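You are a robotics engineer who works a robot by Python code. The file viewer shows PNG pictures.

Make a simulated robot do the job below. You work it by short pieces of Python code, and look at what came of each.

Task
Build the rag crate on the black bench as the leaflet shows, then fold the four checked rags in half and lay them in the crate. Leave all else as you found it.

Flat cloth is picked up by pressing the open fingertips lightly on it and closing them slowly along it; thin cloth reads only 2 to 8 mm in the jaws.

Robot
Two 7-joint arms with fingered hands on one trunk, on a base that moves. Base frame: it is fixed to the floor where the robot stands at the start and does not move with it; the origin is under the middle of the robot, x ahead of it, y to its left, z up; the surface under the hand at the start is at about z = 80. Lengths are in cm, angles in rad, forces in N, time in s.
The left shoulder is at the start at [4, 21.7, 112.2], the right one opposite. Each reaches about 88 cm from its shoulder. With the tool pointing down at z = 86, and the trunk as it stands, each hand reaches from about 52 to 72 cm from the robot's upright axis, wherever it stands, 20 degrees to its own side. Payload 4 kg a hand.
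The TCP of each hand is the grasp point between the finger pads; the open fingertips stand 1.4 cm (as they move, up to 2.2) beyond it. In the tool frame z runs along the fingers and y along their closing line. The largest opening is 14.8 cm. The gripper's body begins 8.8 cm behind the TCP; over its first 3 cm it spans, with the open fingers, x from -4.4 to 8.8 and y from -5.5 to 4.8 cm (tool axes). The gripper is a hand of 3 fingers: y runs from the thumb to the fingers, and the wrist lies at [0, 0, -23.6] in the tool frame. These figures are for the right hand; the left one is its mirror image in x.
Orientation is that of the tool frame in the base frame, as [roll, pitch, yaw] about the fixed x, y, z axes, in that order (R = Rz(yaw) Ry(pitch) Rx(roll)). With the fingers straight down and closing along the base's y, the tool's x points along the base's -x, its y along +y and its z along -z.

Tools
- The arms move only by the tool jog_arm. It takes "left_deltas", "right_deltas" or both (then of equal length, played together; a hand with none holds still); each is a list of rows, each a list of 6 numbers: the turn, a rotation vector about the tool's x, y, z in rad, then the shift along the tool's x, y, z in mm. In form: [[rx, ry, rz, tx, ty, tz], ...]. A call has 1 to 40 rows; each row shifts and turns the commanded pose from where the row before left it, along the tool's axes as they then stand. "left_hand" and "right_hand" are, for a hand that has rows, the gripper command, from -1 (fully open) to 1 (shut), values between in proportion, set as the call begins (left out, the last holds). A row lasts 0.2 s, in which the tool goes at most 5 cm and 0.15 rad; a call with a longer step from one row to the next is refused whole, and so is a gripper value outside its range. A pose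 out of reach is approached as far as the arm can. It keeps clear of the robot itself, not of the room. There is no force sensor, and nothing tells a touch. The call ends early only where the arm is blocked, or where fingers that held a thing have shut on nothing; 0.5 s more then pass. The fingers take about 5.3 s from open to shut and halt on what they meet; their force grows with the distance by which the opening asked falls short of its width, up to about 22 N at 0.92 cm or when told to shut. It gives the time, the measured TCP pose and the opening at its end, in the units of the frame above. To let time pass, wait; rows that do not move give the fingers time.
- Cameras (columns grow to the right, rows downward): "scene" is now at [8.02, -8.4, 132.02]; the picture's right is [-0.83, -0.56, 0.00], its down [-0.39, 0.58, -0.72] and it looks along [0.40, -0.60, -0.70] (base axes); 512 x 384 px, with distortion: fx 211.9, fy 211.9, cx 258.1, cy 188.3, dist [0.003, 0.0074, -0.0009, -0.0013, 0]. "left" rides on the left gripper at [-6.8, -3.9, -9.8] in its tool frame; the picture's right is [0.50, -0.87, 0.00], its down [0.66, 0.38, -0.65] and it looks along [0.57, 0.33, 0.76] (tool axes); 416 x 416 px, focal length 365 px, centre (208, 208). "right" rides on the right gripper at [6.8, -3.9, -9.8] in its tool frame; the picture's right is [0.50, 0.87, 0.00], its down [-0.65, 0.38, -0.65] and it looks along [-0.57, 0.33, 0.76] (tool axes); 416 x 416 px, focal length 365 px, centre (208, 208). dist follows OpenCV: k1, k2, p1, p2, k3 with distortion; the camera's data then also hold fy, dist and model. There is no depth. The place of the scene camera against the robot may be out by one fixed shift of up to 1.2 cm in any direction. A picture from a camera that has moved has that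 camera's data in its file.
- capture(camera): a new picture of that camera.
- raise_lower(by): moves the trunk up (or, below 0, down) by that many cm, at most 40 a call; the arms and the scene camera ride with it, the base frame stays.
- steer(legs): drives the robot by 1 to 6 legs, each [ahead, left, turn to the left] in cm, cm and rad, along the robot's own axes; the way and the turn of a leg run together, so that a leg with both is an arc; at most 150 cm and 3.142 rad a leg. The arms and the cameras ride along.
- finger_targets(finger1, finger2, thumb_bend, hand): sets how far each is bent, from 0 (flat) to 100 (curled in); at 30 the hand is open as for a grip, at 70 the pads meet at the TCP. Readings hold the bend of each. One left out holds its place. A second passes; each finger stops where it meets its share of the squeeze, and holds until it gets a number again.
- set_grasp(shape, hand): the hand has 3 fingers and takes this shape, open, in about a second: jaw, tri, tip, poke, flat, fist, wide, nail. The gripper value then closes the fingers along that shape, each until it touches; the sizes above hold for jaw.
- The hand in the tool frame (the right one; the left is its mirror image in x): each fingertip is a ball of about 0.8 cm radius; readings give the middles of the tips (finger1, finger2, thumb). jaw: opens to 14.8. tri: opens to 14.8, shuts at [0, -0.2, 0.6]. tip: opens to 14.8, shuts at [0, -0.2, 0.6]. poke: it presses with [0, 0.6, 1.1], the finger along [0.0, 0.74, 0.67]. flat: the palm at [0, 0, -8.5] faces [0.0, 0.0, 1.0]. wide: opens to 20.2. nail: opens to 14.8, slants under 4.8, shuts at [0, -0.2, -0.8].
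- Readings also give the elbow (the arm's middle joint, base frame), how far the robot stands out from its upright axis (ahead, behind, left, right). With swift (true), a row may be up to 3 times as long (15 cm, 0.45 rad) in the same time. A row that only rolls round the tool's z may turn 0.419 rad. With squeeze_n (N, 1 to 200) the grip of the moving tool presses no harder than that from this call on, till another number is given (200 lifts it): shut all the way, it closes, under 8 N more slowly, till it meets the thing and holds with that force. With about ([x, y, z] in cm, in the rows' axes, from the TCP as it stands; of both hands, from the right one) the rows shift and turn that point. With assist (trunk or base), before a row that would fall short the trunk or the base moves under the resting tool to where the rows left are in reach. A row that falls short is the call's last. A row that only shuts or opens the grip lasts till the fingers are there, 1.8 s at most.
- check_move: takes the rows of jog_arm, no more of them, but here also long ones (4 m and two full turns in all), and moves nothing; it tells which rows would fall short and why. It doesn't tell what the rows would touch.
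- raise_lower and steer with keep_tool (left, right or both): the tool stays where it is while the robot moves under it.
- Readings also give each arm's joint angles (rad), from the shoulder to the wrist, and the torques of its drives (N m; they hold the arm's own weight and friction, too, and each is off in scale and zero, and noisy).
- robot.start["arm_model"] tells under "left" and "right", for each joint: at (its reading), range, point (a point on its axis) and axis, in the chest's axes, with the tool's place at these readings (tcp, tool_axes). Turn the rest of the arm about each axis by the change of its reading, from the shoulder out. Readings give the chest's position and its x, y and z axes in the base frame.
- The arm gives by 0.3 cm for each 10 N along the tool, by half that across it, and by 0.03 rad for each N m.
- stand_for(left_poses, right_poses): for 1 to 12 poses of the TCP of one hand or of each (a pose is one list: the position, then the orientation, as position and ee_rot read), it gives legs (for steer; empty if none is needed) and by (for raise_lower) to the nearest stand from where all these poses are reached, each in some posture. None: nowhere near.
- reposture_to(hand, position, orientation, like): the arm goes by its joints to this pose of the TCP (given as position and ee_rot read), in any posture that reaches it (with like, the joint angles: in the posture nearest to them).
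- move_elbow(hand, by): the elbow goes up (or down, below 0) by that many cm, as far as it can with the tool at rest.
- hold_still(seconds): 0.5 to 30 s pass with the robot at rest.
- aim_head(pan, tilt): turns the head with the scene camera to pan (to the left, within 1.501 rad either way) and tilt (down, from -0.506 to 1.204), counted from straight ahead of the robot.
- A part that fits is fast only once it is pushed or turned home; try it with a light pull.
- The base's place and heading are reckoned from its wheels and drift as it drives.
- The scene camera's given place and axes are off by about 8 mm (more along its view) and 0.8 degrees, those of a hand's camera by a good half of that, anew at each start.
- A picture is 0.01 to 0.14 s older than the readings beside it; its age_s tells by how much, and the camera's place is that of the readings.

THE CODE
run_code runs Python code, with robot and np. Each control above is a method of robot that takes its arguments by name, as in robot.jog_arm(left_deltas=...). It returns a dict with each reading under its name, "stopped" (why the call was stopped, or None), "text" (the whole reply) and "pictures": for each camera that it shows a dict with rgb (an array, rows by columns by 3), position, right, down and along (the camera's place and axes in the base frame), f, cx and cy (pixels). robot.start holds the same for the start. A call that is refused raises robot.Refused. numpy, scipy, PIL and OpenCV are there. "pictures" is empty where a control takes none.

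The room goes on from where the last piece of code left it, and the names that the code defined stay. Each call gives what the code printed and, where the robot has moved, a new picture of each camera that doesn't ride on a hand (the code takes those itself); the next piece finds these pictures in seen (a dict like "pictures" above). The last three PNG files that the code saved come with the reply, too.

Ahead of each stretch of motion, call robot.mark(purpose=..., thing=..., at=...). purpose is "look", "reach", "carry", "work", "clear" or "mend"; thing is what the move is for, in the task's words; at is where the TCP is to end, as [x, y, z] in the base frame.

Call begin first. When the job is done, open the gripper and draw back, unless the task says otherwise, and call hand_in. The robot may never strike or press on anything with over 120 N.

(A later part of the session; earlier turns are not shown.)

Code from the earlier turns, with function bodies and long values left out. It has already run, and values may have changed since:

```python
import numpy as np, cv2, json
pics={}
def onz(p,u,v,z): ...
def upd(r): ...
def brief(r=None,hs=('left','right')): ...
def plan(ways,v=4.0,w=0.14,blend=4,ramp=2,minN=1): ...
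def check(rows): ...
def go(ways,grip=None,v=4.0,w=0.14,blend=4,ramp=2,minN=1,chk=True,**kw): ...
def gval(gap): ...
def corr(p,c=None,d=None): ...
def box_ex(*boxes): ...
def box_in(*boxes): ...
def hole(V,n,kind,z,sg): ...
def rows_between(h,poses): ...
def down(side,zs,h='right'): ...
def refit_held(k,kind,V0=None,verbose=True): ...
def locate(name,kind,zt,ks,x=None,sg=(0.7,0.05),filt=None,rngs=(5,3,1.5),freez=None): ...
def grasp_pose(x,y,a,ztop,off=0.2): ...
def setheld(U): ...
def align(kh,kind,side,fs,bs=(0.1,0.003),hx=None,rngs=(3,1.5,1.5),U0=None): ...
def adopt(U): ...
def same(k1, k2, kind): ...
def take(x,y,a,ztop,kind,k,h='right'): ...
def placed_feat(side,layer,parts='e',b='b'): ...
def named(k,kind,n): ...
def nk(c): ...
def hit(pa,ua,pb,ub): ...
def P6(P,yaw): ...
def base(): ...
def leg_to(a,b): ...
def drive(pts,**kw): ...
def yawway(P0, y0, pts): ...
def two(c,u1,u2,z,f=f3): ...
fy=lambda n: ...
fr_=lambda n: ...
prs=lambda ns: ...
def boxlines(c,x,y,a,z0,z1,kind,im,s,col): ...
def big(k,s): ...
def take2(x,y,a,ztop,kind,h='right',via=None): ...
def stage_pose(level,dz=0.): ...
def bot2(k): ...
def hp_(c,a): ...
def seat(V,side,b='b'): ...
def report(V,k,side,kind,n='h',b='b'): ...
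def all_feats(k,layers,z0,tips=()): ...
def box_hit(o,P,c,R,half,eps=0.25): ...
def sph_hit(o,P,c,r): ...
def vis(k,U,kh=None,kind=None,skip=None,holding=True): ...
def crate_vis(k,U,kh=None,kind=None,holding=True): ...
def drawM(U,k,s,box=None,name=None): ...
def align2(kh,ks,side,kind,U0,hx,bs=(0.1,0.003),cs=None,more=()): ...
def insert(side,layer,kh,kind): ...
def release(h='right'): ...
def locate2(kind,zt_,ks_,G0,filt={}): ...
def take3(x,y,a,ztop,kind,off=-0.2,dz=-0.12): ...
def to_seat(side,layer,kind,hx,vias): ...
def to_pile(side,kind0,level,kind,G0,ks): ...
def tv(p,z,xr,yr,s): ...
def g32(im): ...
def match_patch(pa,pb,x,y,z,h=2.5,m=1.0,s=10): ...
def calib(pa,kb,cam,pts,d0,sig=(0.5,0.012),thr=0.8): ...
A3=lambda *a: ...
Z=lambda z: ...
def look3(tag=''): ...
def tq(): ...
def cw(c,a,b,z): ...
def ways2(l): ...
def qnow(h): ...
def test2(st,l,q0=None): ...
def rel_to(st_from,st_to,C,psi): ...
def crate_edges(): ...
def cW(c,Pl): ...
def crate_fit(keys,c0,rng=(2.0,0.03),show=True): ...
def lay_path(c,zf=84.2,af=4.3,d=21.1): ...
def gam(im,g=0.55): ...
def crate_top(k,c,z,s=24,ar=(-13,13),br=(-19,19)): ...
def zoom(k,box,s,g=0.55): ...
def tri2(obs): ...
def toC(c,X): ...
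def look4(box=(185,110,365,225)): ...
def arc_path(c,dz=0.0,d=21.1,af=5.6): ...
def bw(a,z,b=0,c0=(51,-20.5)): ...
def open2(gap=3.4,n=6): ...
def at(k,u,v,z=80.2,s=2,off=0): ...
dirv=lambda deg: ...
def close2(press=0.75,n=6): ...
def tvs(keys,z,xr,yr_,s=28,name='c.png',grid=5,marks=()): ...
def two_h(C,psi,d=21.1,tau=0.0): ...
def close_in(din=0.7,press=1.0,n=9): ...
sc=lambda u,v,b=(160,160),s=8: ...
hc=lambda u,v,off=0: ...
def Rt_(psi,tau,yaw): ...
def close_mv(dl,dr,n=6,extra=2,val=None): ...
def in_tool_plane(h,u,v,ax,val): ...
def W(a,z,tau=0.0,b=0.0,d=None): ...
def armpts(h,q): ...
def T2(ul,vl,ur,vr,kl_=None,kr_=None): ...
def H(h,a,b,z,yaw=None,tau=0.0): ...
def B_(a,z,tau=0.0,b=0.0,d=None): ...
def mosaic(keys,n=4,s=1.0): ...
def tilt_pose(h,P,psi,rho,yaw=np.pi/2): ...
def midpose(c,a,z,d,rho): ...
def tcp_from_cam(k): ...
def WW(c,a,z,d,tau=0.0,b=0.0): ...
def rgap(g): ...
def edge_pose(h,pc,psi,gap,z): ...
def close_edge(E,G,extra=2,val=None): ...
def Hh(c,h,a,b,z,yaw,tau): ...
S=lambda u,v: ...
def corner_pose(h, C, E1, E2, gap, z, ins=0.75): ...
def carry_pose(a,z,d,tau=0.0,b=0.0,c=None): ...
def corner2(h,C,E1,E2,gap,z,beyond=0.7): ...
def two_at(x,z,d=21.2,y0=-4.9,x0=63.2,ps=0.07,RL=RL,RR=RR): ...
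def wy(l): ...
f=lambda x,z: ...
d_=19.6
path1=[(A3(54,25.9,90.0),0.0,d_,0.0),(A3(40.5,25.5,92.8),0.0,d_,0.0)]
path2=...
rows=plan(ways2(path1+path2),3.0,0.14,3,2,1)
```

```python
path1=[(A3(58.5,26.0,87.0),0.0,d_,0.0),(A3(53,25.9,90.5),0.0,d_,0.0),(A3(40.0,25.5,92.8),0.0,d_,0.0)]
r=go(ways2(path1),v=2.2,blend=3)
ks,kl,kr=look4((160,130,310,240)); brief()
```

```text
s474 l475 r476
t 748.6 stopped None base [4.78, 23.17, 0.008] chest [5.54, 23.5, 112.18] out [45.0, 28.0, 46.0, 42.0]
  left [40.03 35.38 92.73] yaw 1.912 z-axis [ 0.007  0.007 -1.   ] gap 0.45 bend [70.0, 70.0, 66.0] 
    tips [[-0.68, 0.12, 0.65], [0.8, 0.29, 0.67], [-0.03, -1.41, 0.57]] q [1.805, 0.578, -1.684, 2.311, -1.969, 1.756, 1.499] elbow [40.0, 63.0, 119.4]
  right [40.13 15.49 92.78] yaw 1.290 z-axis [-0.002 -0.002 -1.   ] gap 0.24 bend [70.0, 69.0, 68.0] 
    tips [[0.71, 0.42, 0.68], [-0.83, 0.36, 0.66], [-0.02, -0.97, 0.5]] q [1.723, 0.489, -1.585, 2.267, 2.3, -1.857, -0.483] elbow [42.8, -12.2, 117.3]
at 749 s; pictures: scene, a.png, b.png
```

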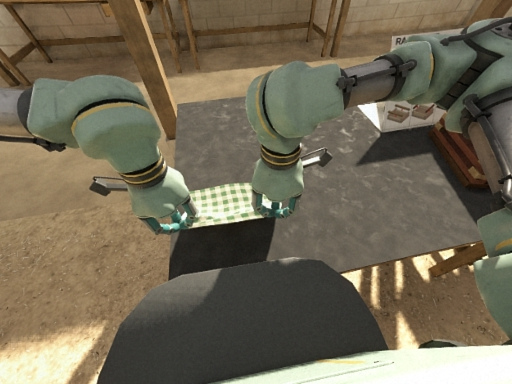

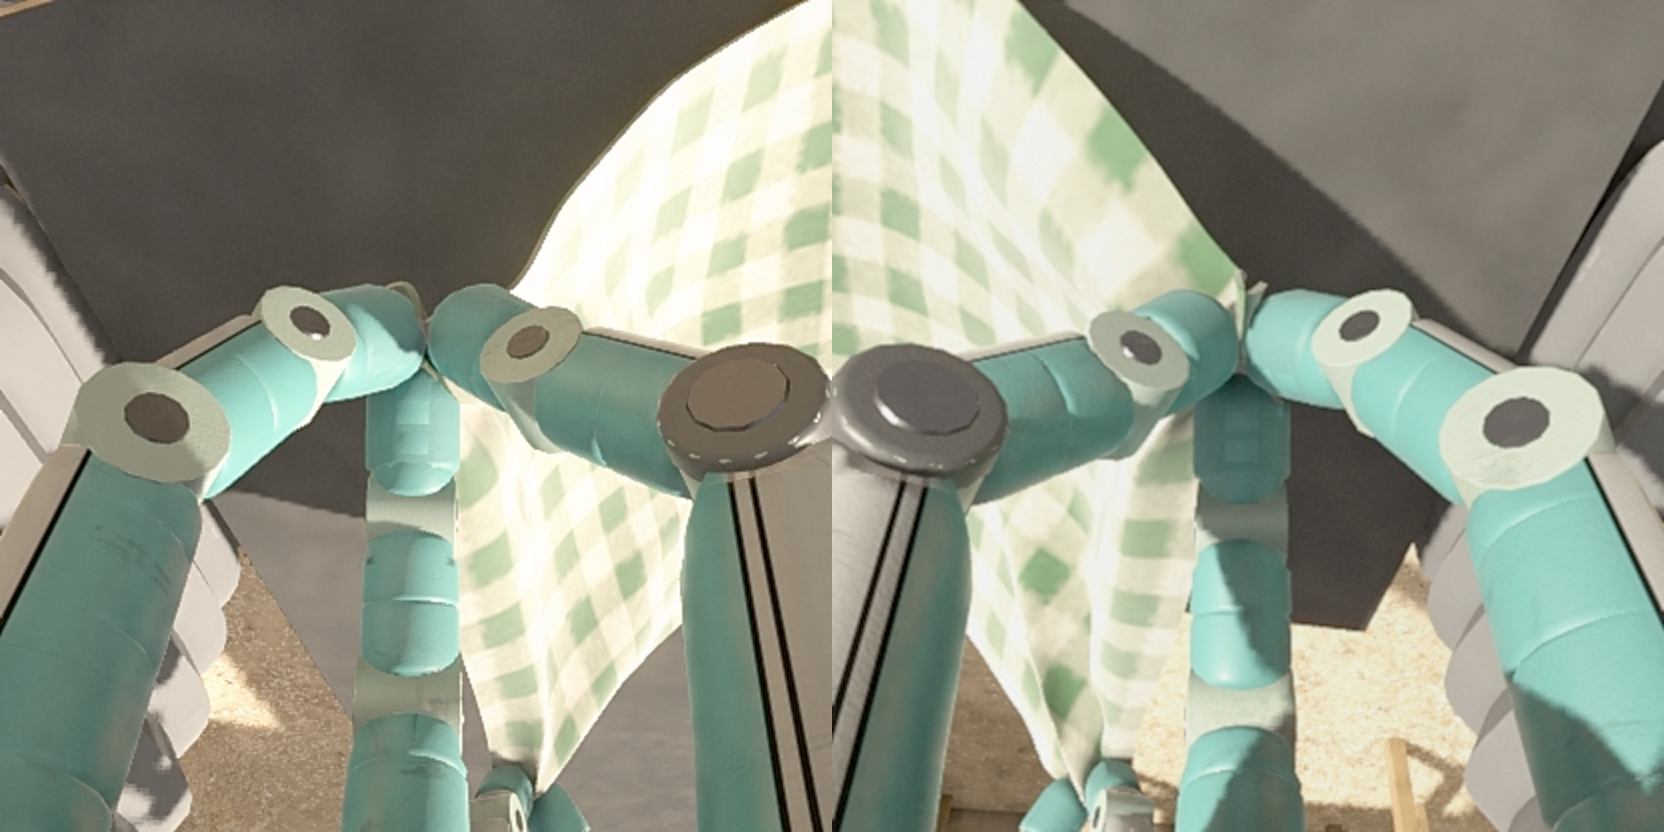

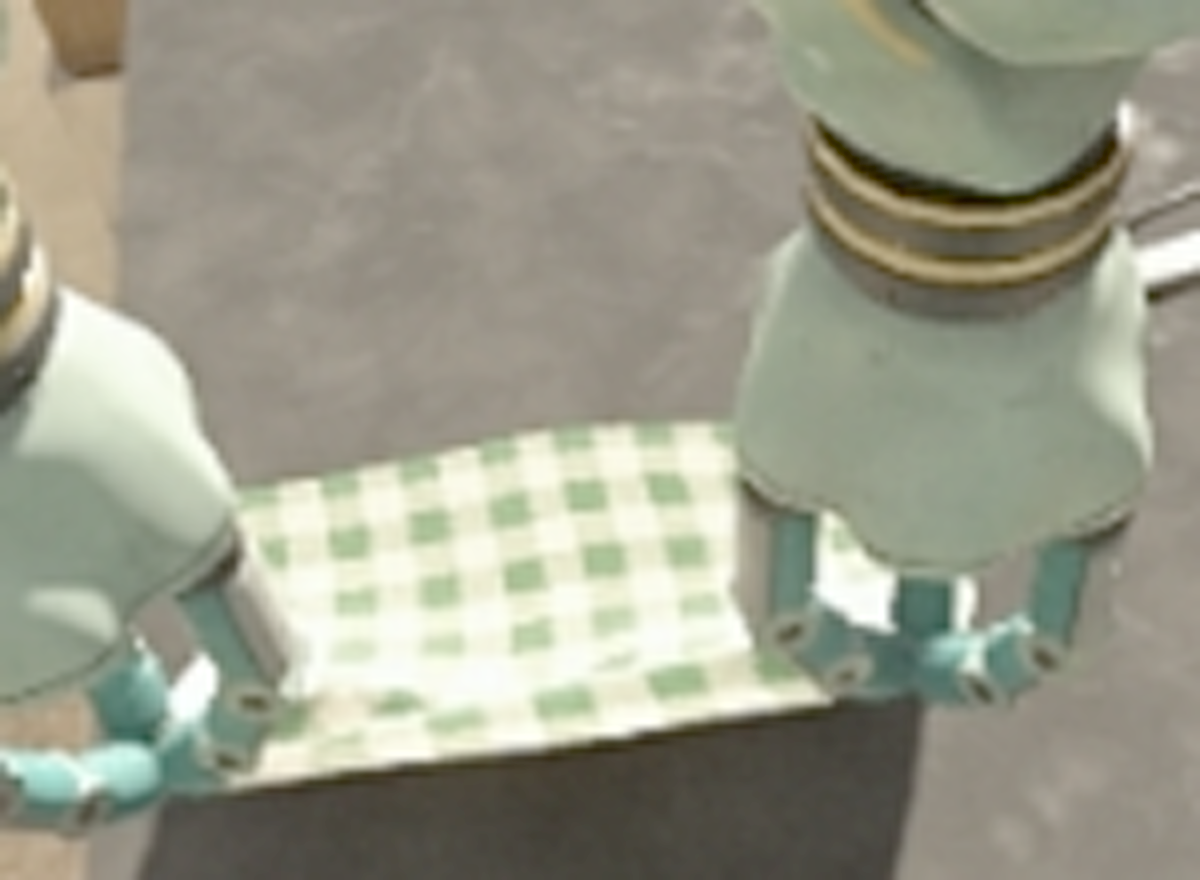

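```python
b0=(160,130)
hem=np.array([onz(corr(pics[ks]),*sc(u,v,b0),80.2) for u,v in [(240,488),(400,460),(560,428),(730,423)]]); print(hem.round(1))
xh=hem[:,0].mean()-0.2
path2=[(A3(xh-12.7,25.6,92.4),0.0,d_,-0.2),(A3(xh-7.2,25.6,89.2),0.0,d_,-0.4),(A3(xh-4.3,25.6,85.8),0.0,d_,-0.52)]
r=go(ways2(path2),v=2.0,blend=3)
ks,kl,kr=look4((160,130,310,240)); brief(); tvs([ks,kl,kr],80.3,(42,66),(8,44),s=17)
```

```text
[[58.3 37.1 80.2]
 [58.8 31.2 80.2]
 [59.5 25.1 80.2]
 [58.7 18.7 80.2]]
s477 l478 r479
t 751.3 stopped None base [4.78, 23.17, 0.008] chest [5.7, 23.5, 112.18] out [67.0, 28.0, 36.0, 34.0]
  left [54.39 35.33 85.75] yaw 1.859 z-axis [-0.503  0.002 -0.864] gap 0.49 bend [70.0, 70.0, 66.0] 
    tips [[-0.68, 0.12, 0.65], [0.8, 0.29, 0.67], [-0.04, -1.38, 0.52]] q [1.644, 0.26, -1.95, 1.114, -1.662, 2.04, 0.403] elbow [44.7, 52.3, 113.8]
  right [54.34 15.9  85.78] yaw 1.332 z-axis [-0.501 -0.004 -0.866] gap 0.21 bend [70.0, 70.0, 68.0] 
    tips [[0.71, 0.42, 0.68], [-0.81, 0.27, 0.54], [-0.02, -0.97, 0.5]] q [1.515, 0.234, -1.665, 1.093, 2.77, -2.238, -1.171] elbow [45.5, -3.2, 109.9]
at 751 s; pictures: scene, a.png, b.png, c.png
```

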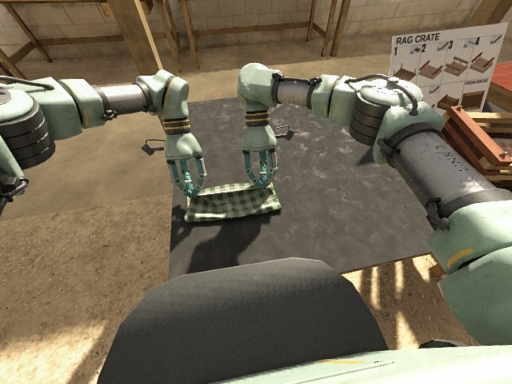

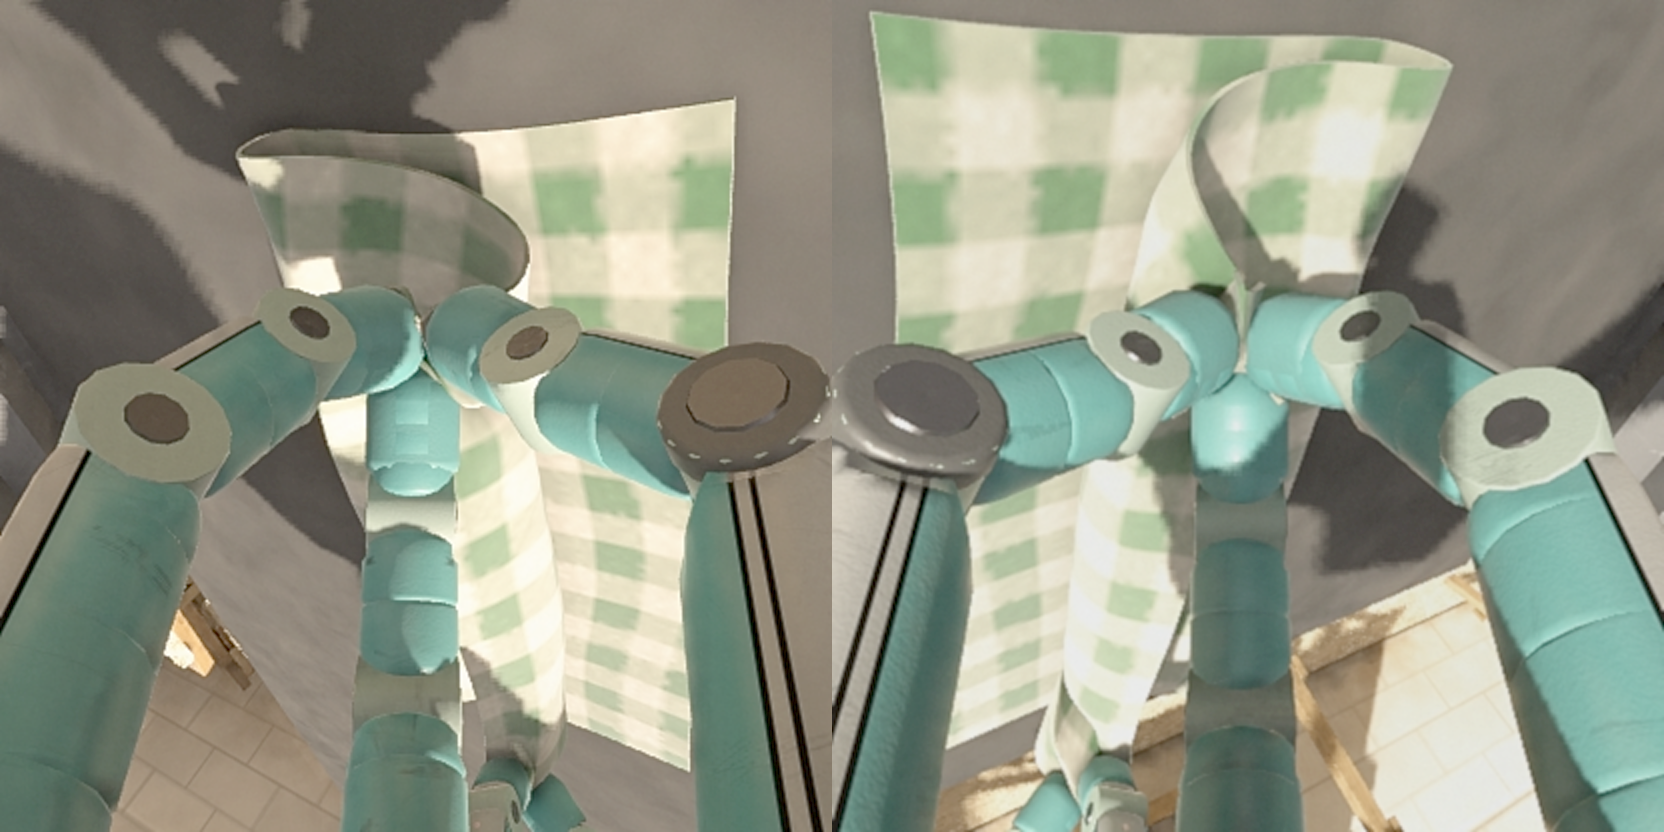

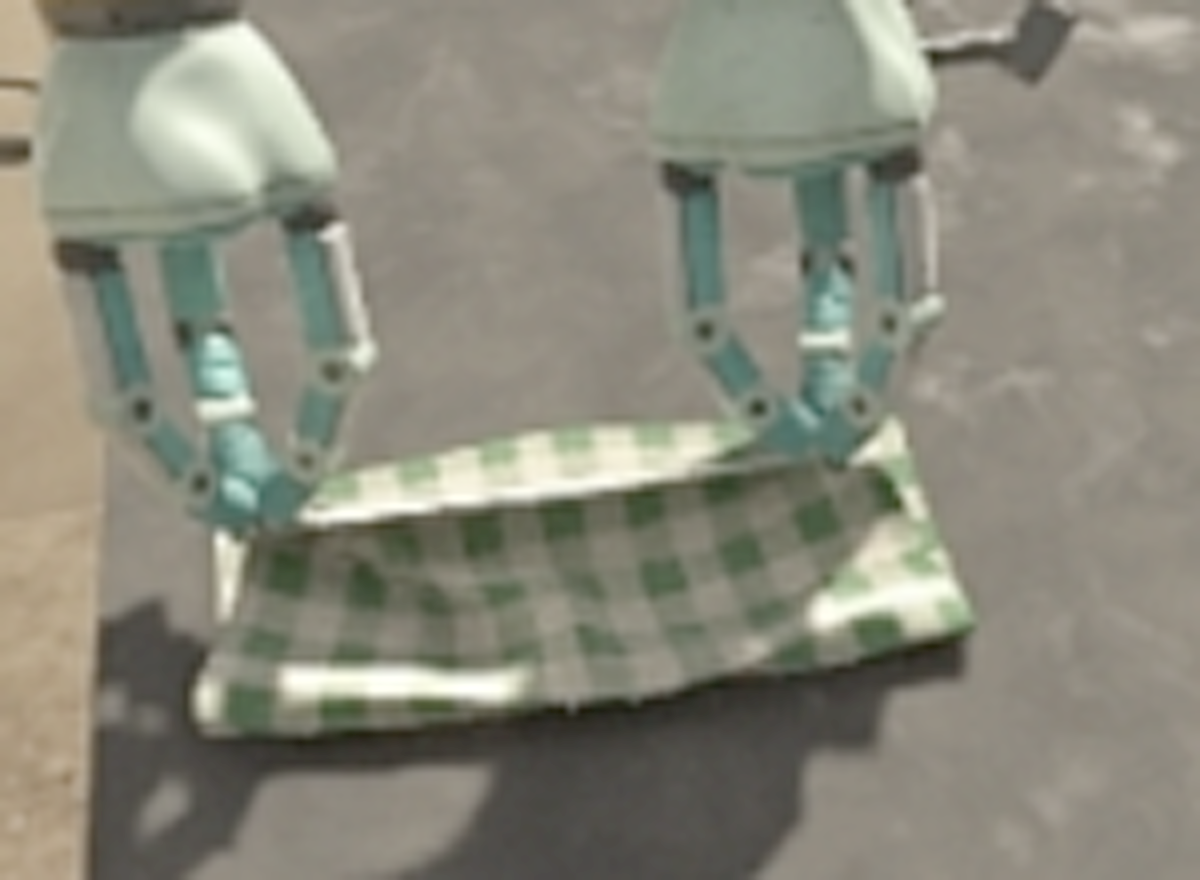

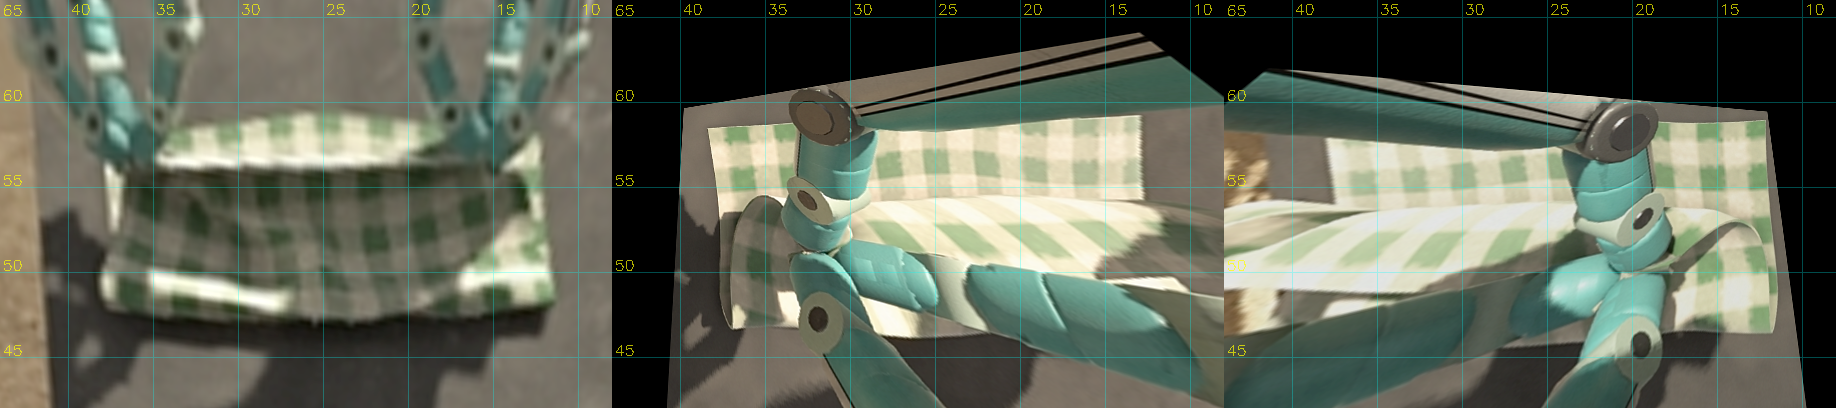

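```python
r=go(ways2([(A3(56.4,25.3,84.0),0.015,d_,-0.55)]),v=1.0)
robot.mark(purpose='clear',thing='green checked rag',at=[62.0,35.1,87.0])
rows=[[0]*6]*2+[[0,0,0,0,0,-1.5]]*3
r=upd(robot.jog_arm(left_deltas=rows,right_deltas=rows,left_hand=gval(2.6),right_hand=gval(2.6),squeeze_n=12))
ks,kl,kr=look4((160,130,310,240)); brief()
```

```text
s480 l481 r482
t 755.7 stopped None base [4.78, 23.17, 0.008] chest [5.7, 23.48, 112.18] out [70.0, 28.0, 34.0, 32.0]
  left [56.42 35.13 84.36] yaw 1.877 z-axis [-0.52  -0.008 -0.854] gap 2.66 bend [63.0, 63.0, 63.0] 
    tips [[-1.84, 1.03, 0.62], [1.83, 1.11, 0.54], [-0.02, -2.04, 0.52]] q [1.609, 0.182, -1.998, 0.908, -1.658, 2.1, 0.267] elbow [45.2, 49.5, 112.4]
  right [56.69 15.36 84.37] yaw 1.351 z-axis [-0.516 -0.009 -0.856] gap 2.62 bend [63.0, 63.0, 63.0] 
    tips [[1.93, 1.12, 0.6], [-1.83, 1.15, 0.55], [-0.01, -2.07, 0.64]] q [1.484, 0.157, -1.665, 0.869, 2.789, -2.332, -1.269] elbow [45.7, -0.5, 108.8]
at 756 s; pictures: scene, a.png, b.png
```

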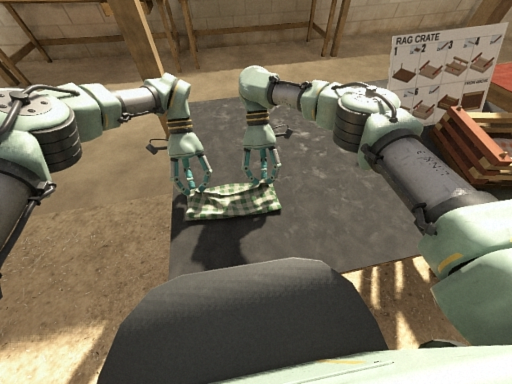

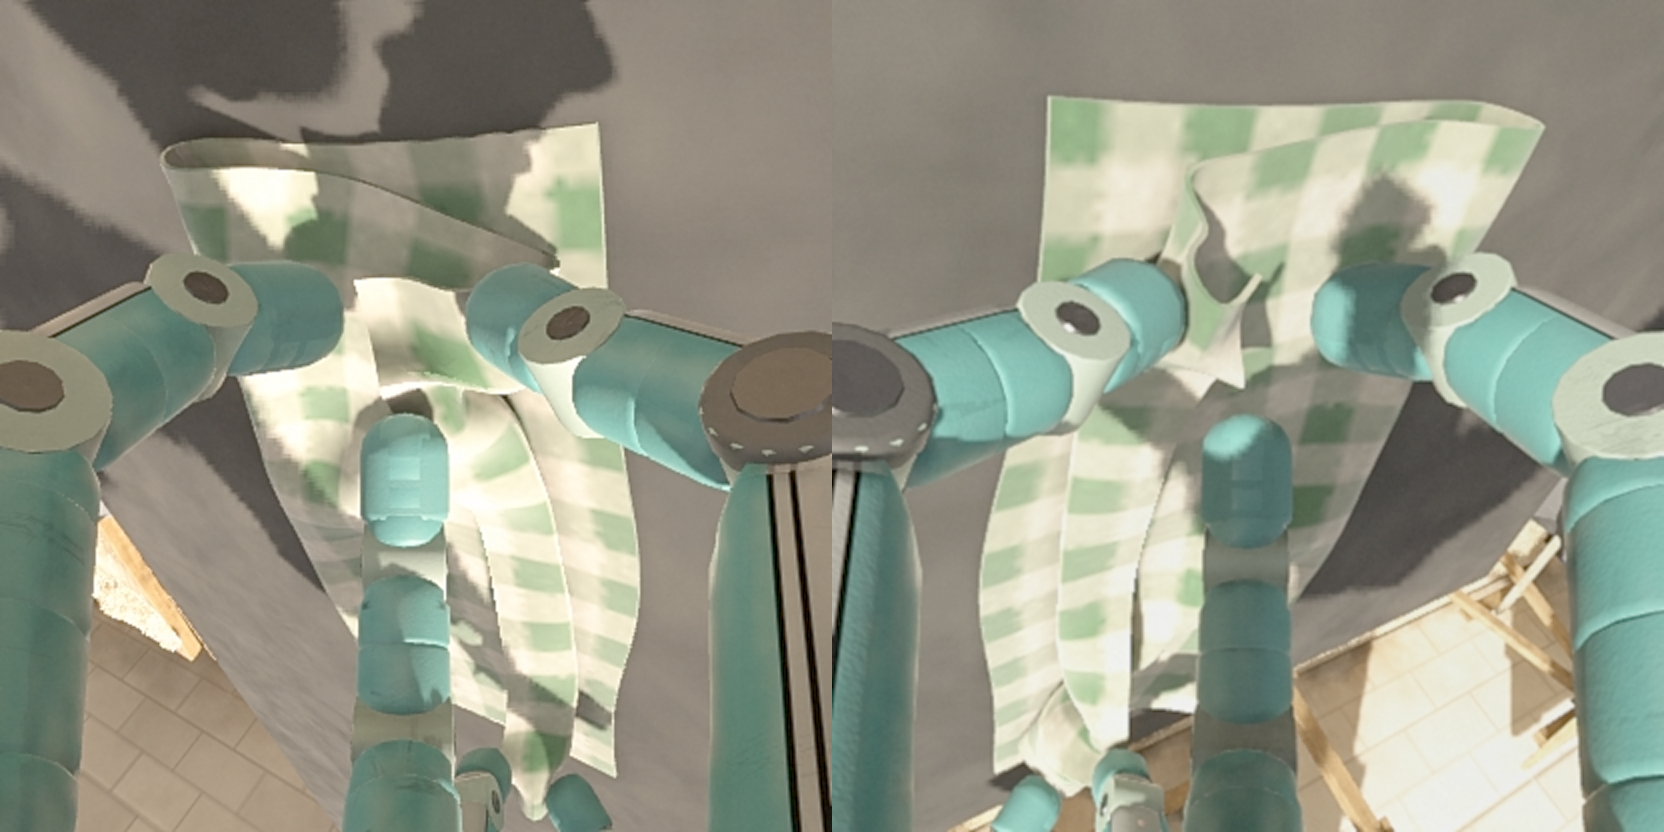

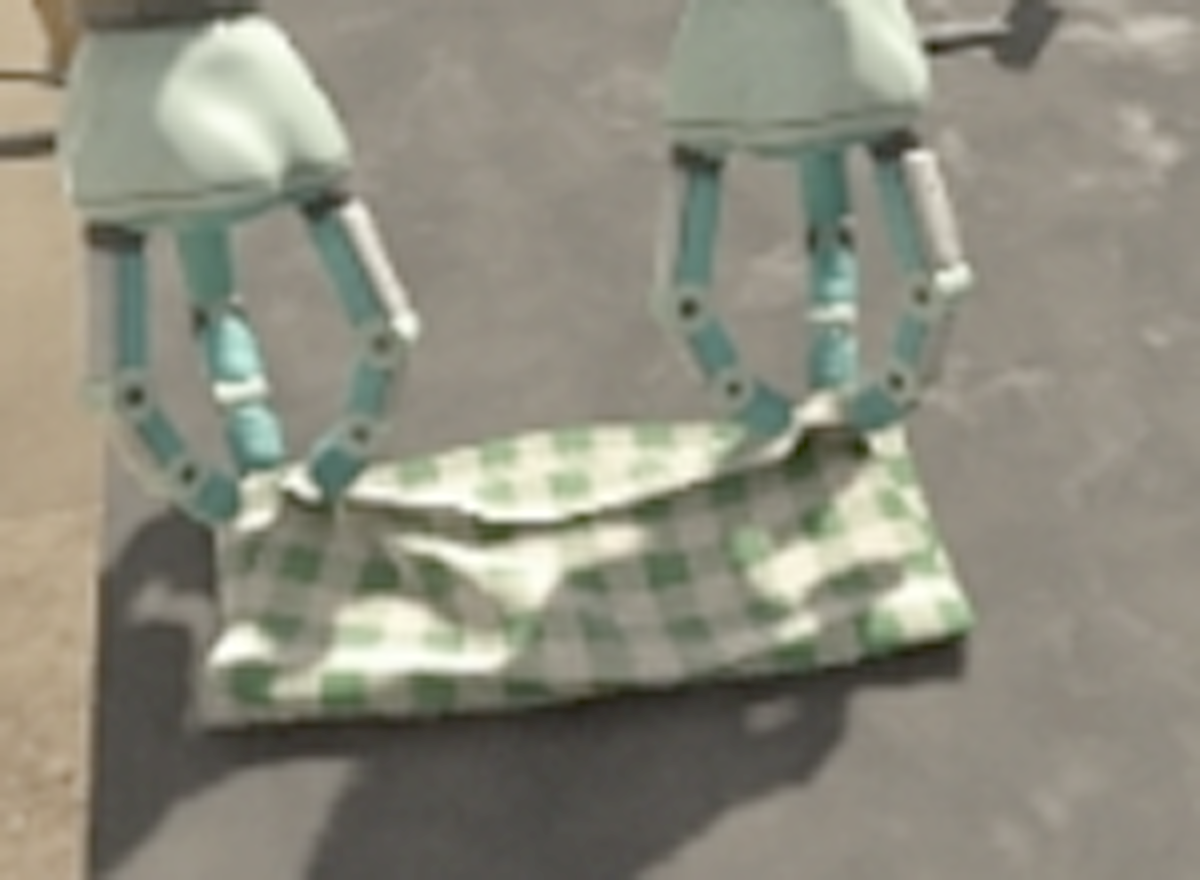

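```python
robot.mark(purpose='work',thing='green checked rag',at=[63.0,36.5,86.5])
r=go(ways2([(A3(58.0,25.25,83.8),0.015,20.2,-0.2),(A3(62.5,25.25,83.8),0.015,22.0,0.05),(A3(63.0,25.25,87.5),0.015,22.0,0.05)]),v=1.2,blend=1.5)
ks,kl,kr=look4((160,130,310,240)); brief(); tvs([ks,kl,kr],80.5,(42,66),(8,44),s=17)
```

```text
s483 l484 r485
t 758.8 stopped None base [4.78, 23.17, 0.008] chest [5.67, 23.49, 112.18] out [64.0, 28.0, 41.0, 39.0]
  left [62.77 36.3  87.47] yaw 1.922 z-axis [ 0.048  0.001 -0.999] gap 2.66 bend [63.0, 63.0, 63.0] 
    tips [[-1.84, 1.03, 0.62], [1.83, 1.11, 0.54], [-0.02, -2.04, 0.52]] q [1.712, 0.401, -1.847, 1.421, -1.93, 1.606, 0.855] elbow [43.2, 57.2, 116.3]
  right [63.19 14.3  87.47] yaw 1.308 z-axis [ 0.047 -0.    -0.999] gap 2.62 bend [63.0, 63.0, 63.0] 
    tips [[1.93, 1.12, 0.6], [-1.83, 1.15, 0.55], [-0.01, -2.07, 0.64]] q [1.51, 0.365, -1.492, 1.384, 2.089, -1.936, -1.223] elbow [44.6, -7.9, 110.3]
at 759 s; pictures: scene, a.png, b.png, c.png
```

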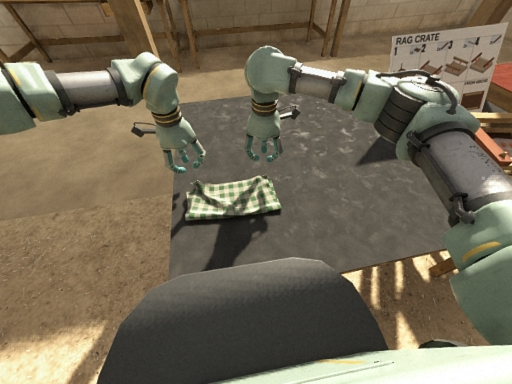

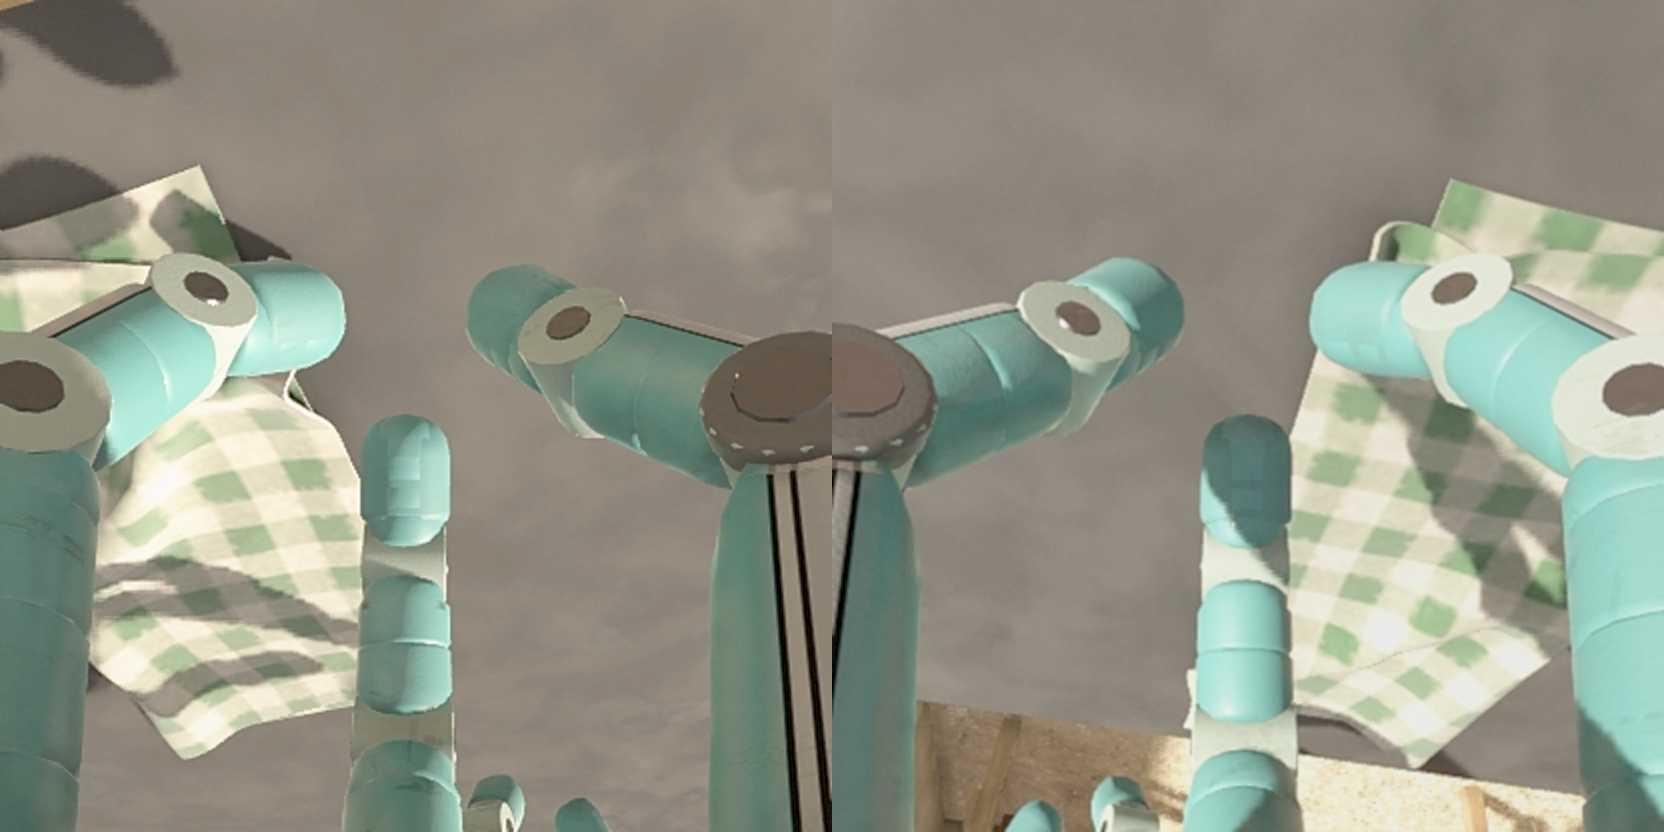

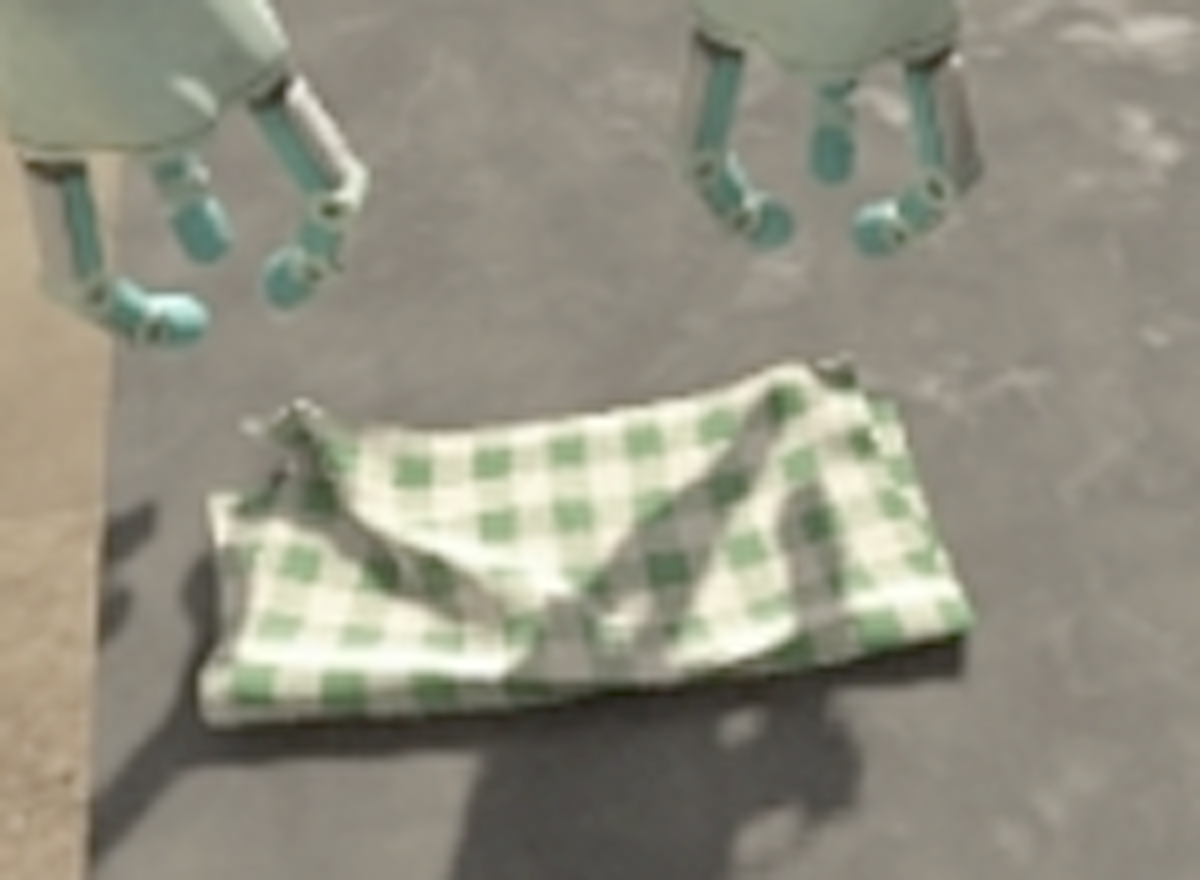

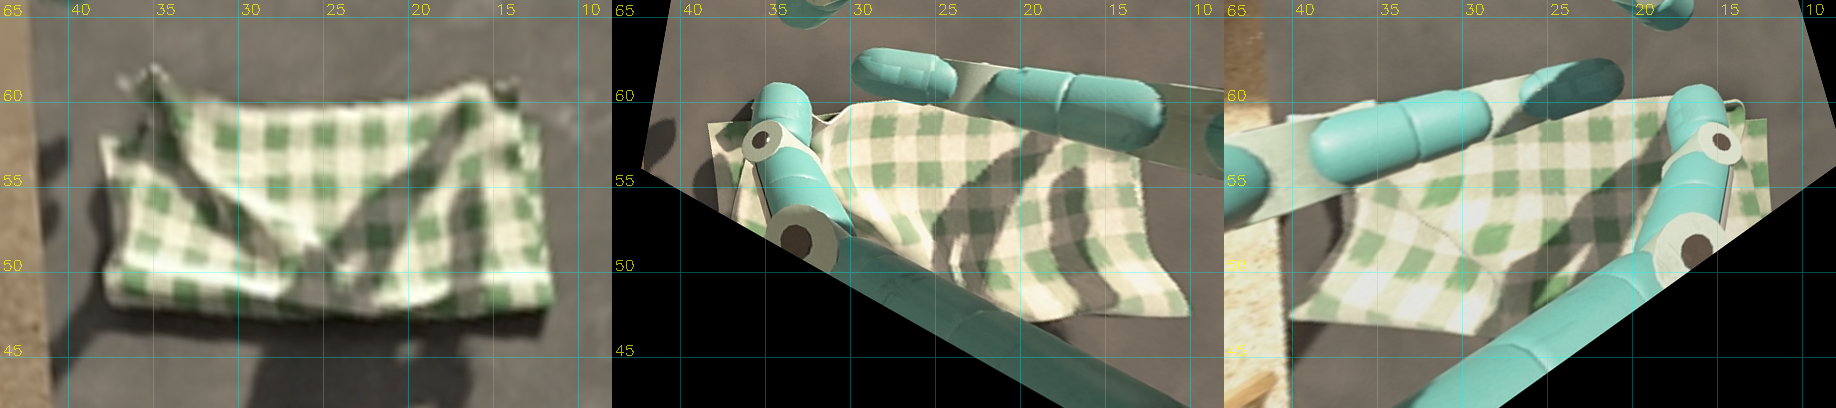

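```python
YL=YR=np.pi/2; ps=-0.015; Rb=Rt_(ps,0.06,np.pi/2)
robot.mark(purpose='reach',thing='green checked rag (folded)',at=[48.4,34.4,81.6])
r=go({'left':[(A3(54,35.0,88.0),Rt_(ps,0.06,np.radians(98))),(A3(48.5,34.4,85.0),Rb)],'right':[(A3(54,14.8,88.0),Rt_(ps,0.06,np.radians(84))),(A3(48.0,15.0,85.0),Rb)]},grip={'left':gval(4.3),'right':gval(4.3)},v=2.5,blend=3)
ks,kl,kr=look4((160,130,310,240)); brief(); tvs([kl,kr],81.0,(42,60),(8,42),s=26,grid=2)
```

```text
s486 l487 r488
t 761.9 stopped None base [4.78, 23.17, 0.008] chest [5.59, 23.49, 112.18] out [50.0, 28.0, 44.0, 42.0]
  left [48.59 34.41 84.98] yaw 1.556 z-axis [ 0.06  -0.001 -0.998] gap 4.27 bend [59.0, 59.0, 59.0] 
    tips [[-2.53, 1.52, 0.64], [2.55, 1.44, 0.54], [-0.01, -2.92, 0.59]] q [1.709, 0.511, -1.871, 2.037, -2.091, 1.555, 1.038] elbow [41.7, 60.9, 115.9]
  right [48.08 15.09 85.04] yaw 1.555 z-axis [ 0.063  0.003 -0.998] gap 4.2 bend [58.0, 58.0, 59.0] 
    tips [[2.6, 1.52, 0.65], [-2.6, 1.47, 0.57], [-0.03, -2.89, 0.55]] q [1.489, 0.504, -1.585, 2.051, 2.018, -1.885, -0.962] elbow [42.8, -12.7, 109.5]
at 762 s; pictures: scene, a.png, b.png, c.png
```

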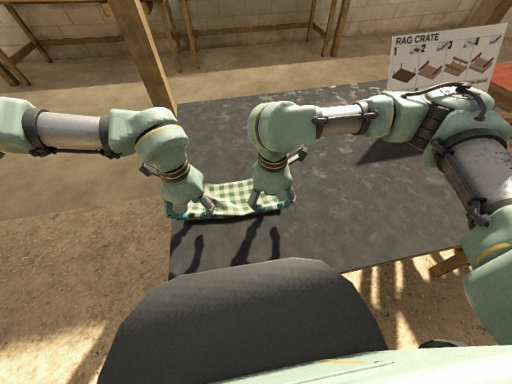

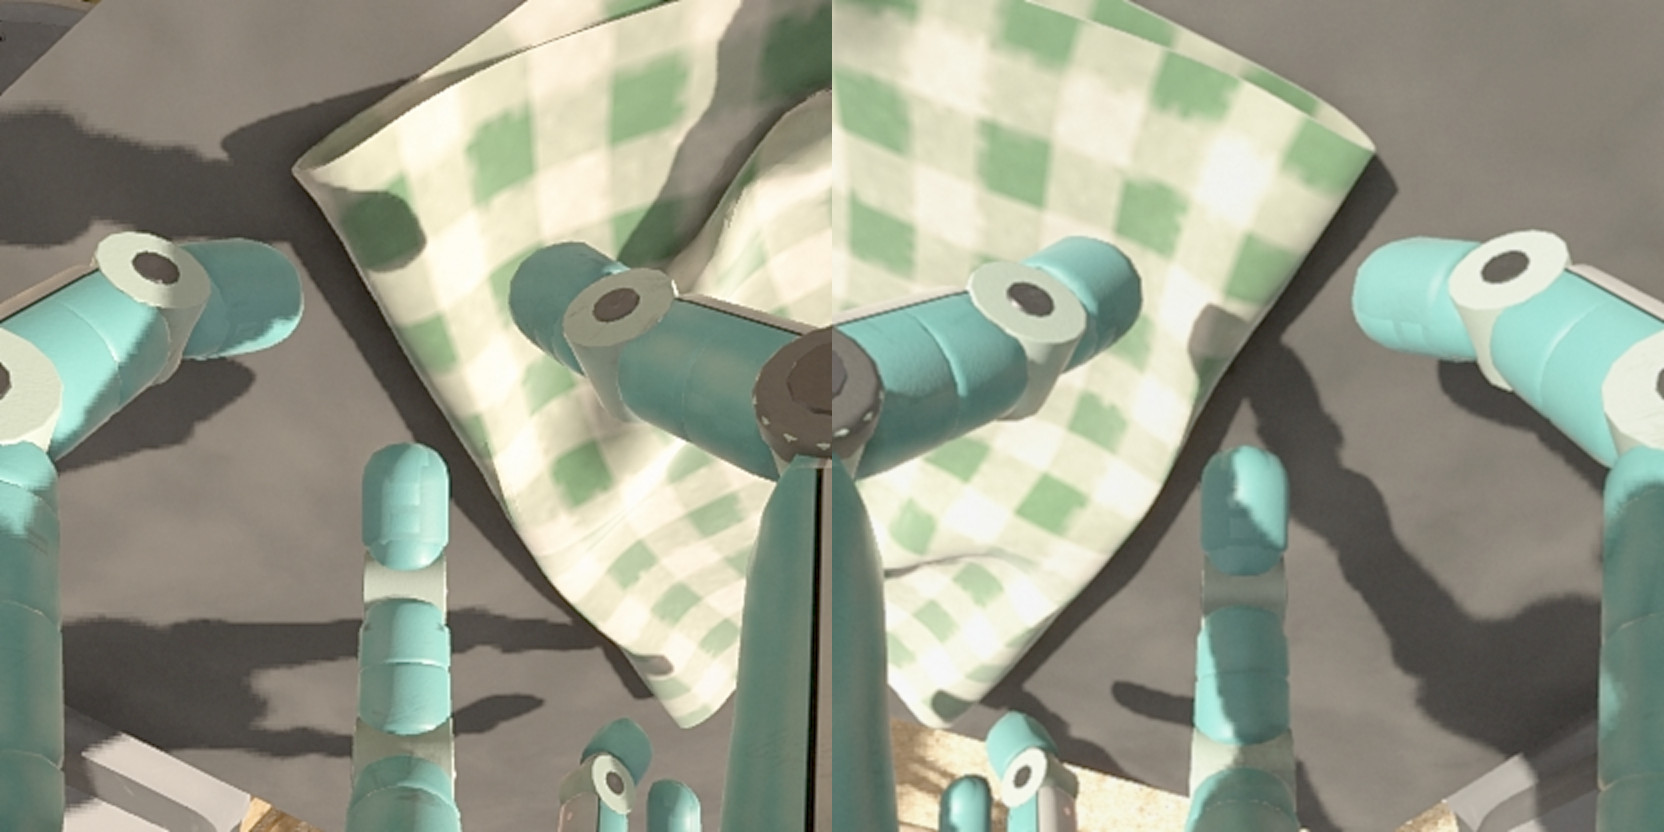

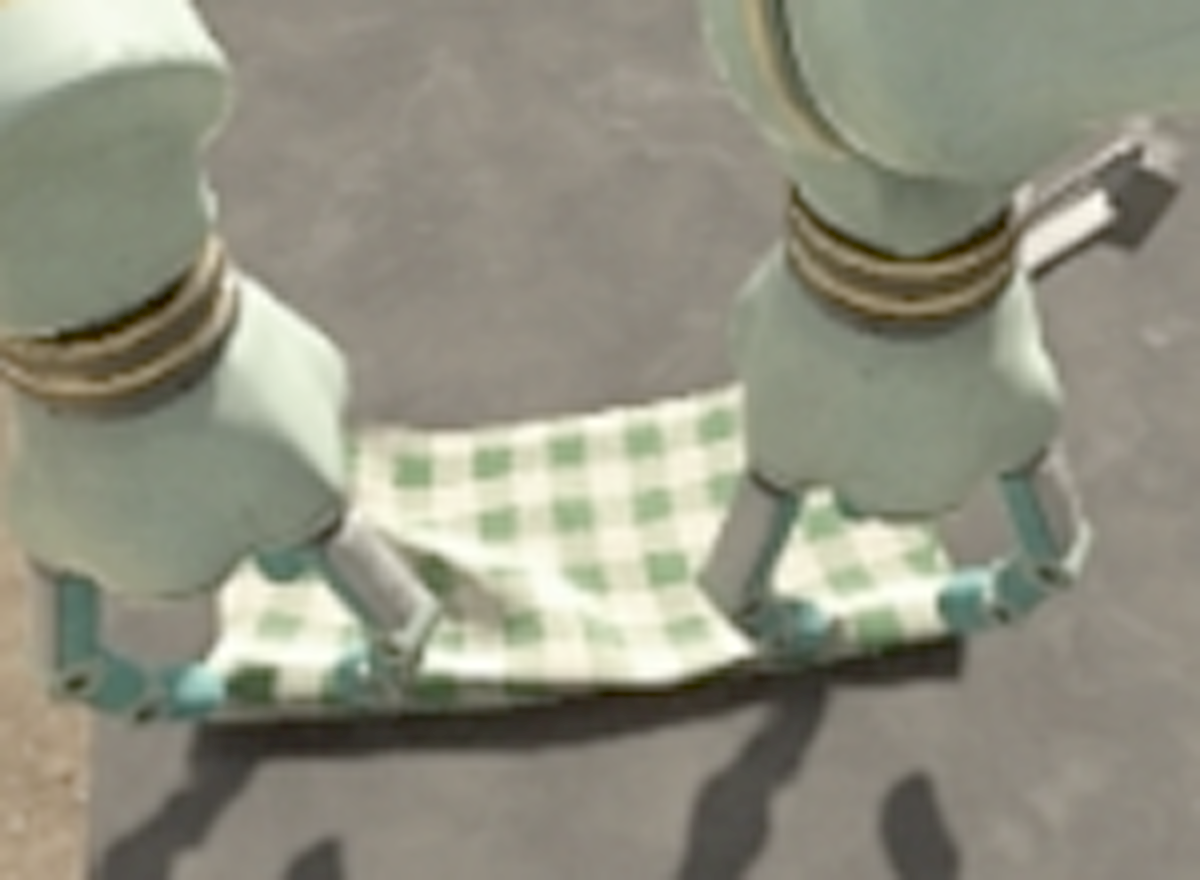

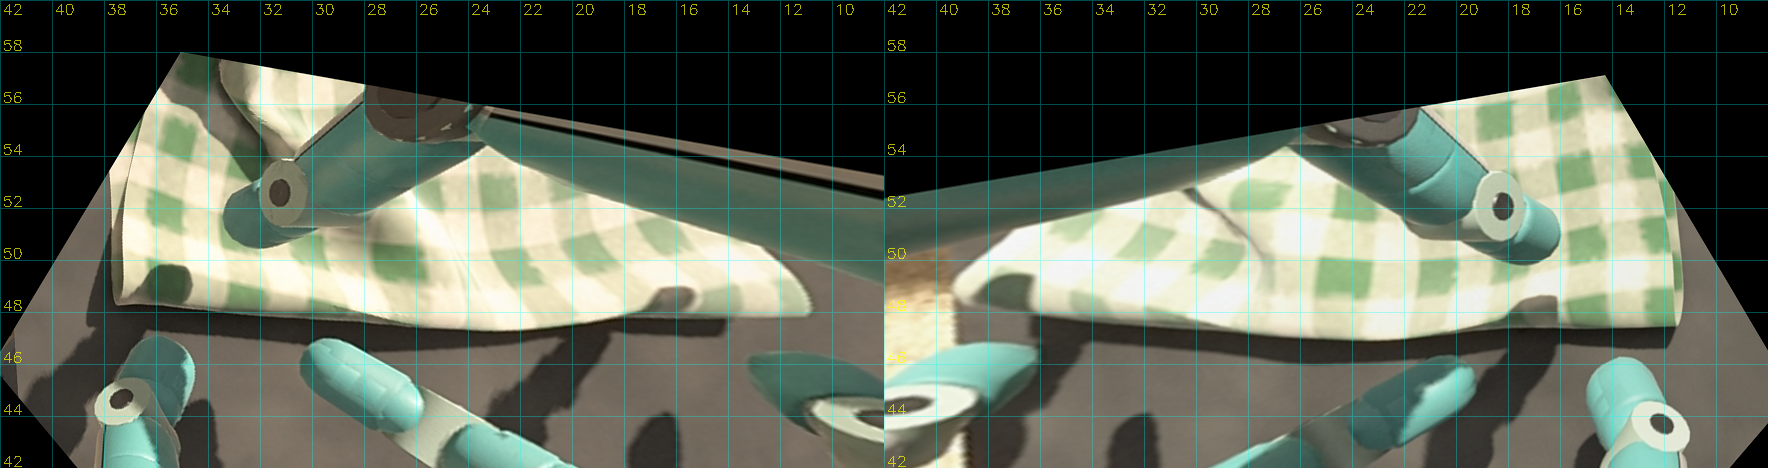

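```python
Rb=Rt_(-0.03,0.06,np.pi/2)
r=go({'left':[(A3(48.7,34.2,83.5),Rb),(A3(48.7,34.2,81.58),Rb)],'right':[(A3(48.1,14.75,83.5),Rb),(A3(48.1,14.75,81.55),Rb)]},v=1.0,blend=1)
brief(); ks,kl,kr=look4((160,130,310,240))
```

```text
t 763.7 stopped None base [4.78, 23.17, 0.008] chest [5.54, 23.49, 112.12] out [50.0, 28.0, 44.0, 43.0]
  left [48.66 34.2  81.68] yaw 1.538 z-axis [ 0.058 -0.002 -0.998] gap 4.27 bend [59.0, 59.0, 59.0] 
    tips [[-2.44, 1.46, 0.65], [2.55, 1.44, 0.54], [-0.01, -2.92, 0.59]] q [1.644, 0.497, -1.899, 2.012, -2.143, 1.513, 1.047] elbow [42.1, 60.5, 113.7]
  right [48.04 14.76 81.6 ] yaw 1.547 z-axis [ 0.06  -0.003 -0.998] gap 4.23 bend [59.0, 58.0, 59.0] 
    tips [[2.63, 1.37, 0.56], [-2.6, 1.47, 0.57], [-0.03, -2.89, 0.55]] q [1.401, 0.506, -1.587, 2.033, 1.932, -1.883, -0.972] elbow [42.4, -12.8, 106.5]
s489 l490 r491
at 764 s; pictures: scene, a.png, b.png
```

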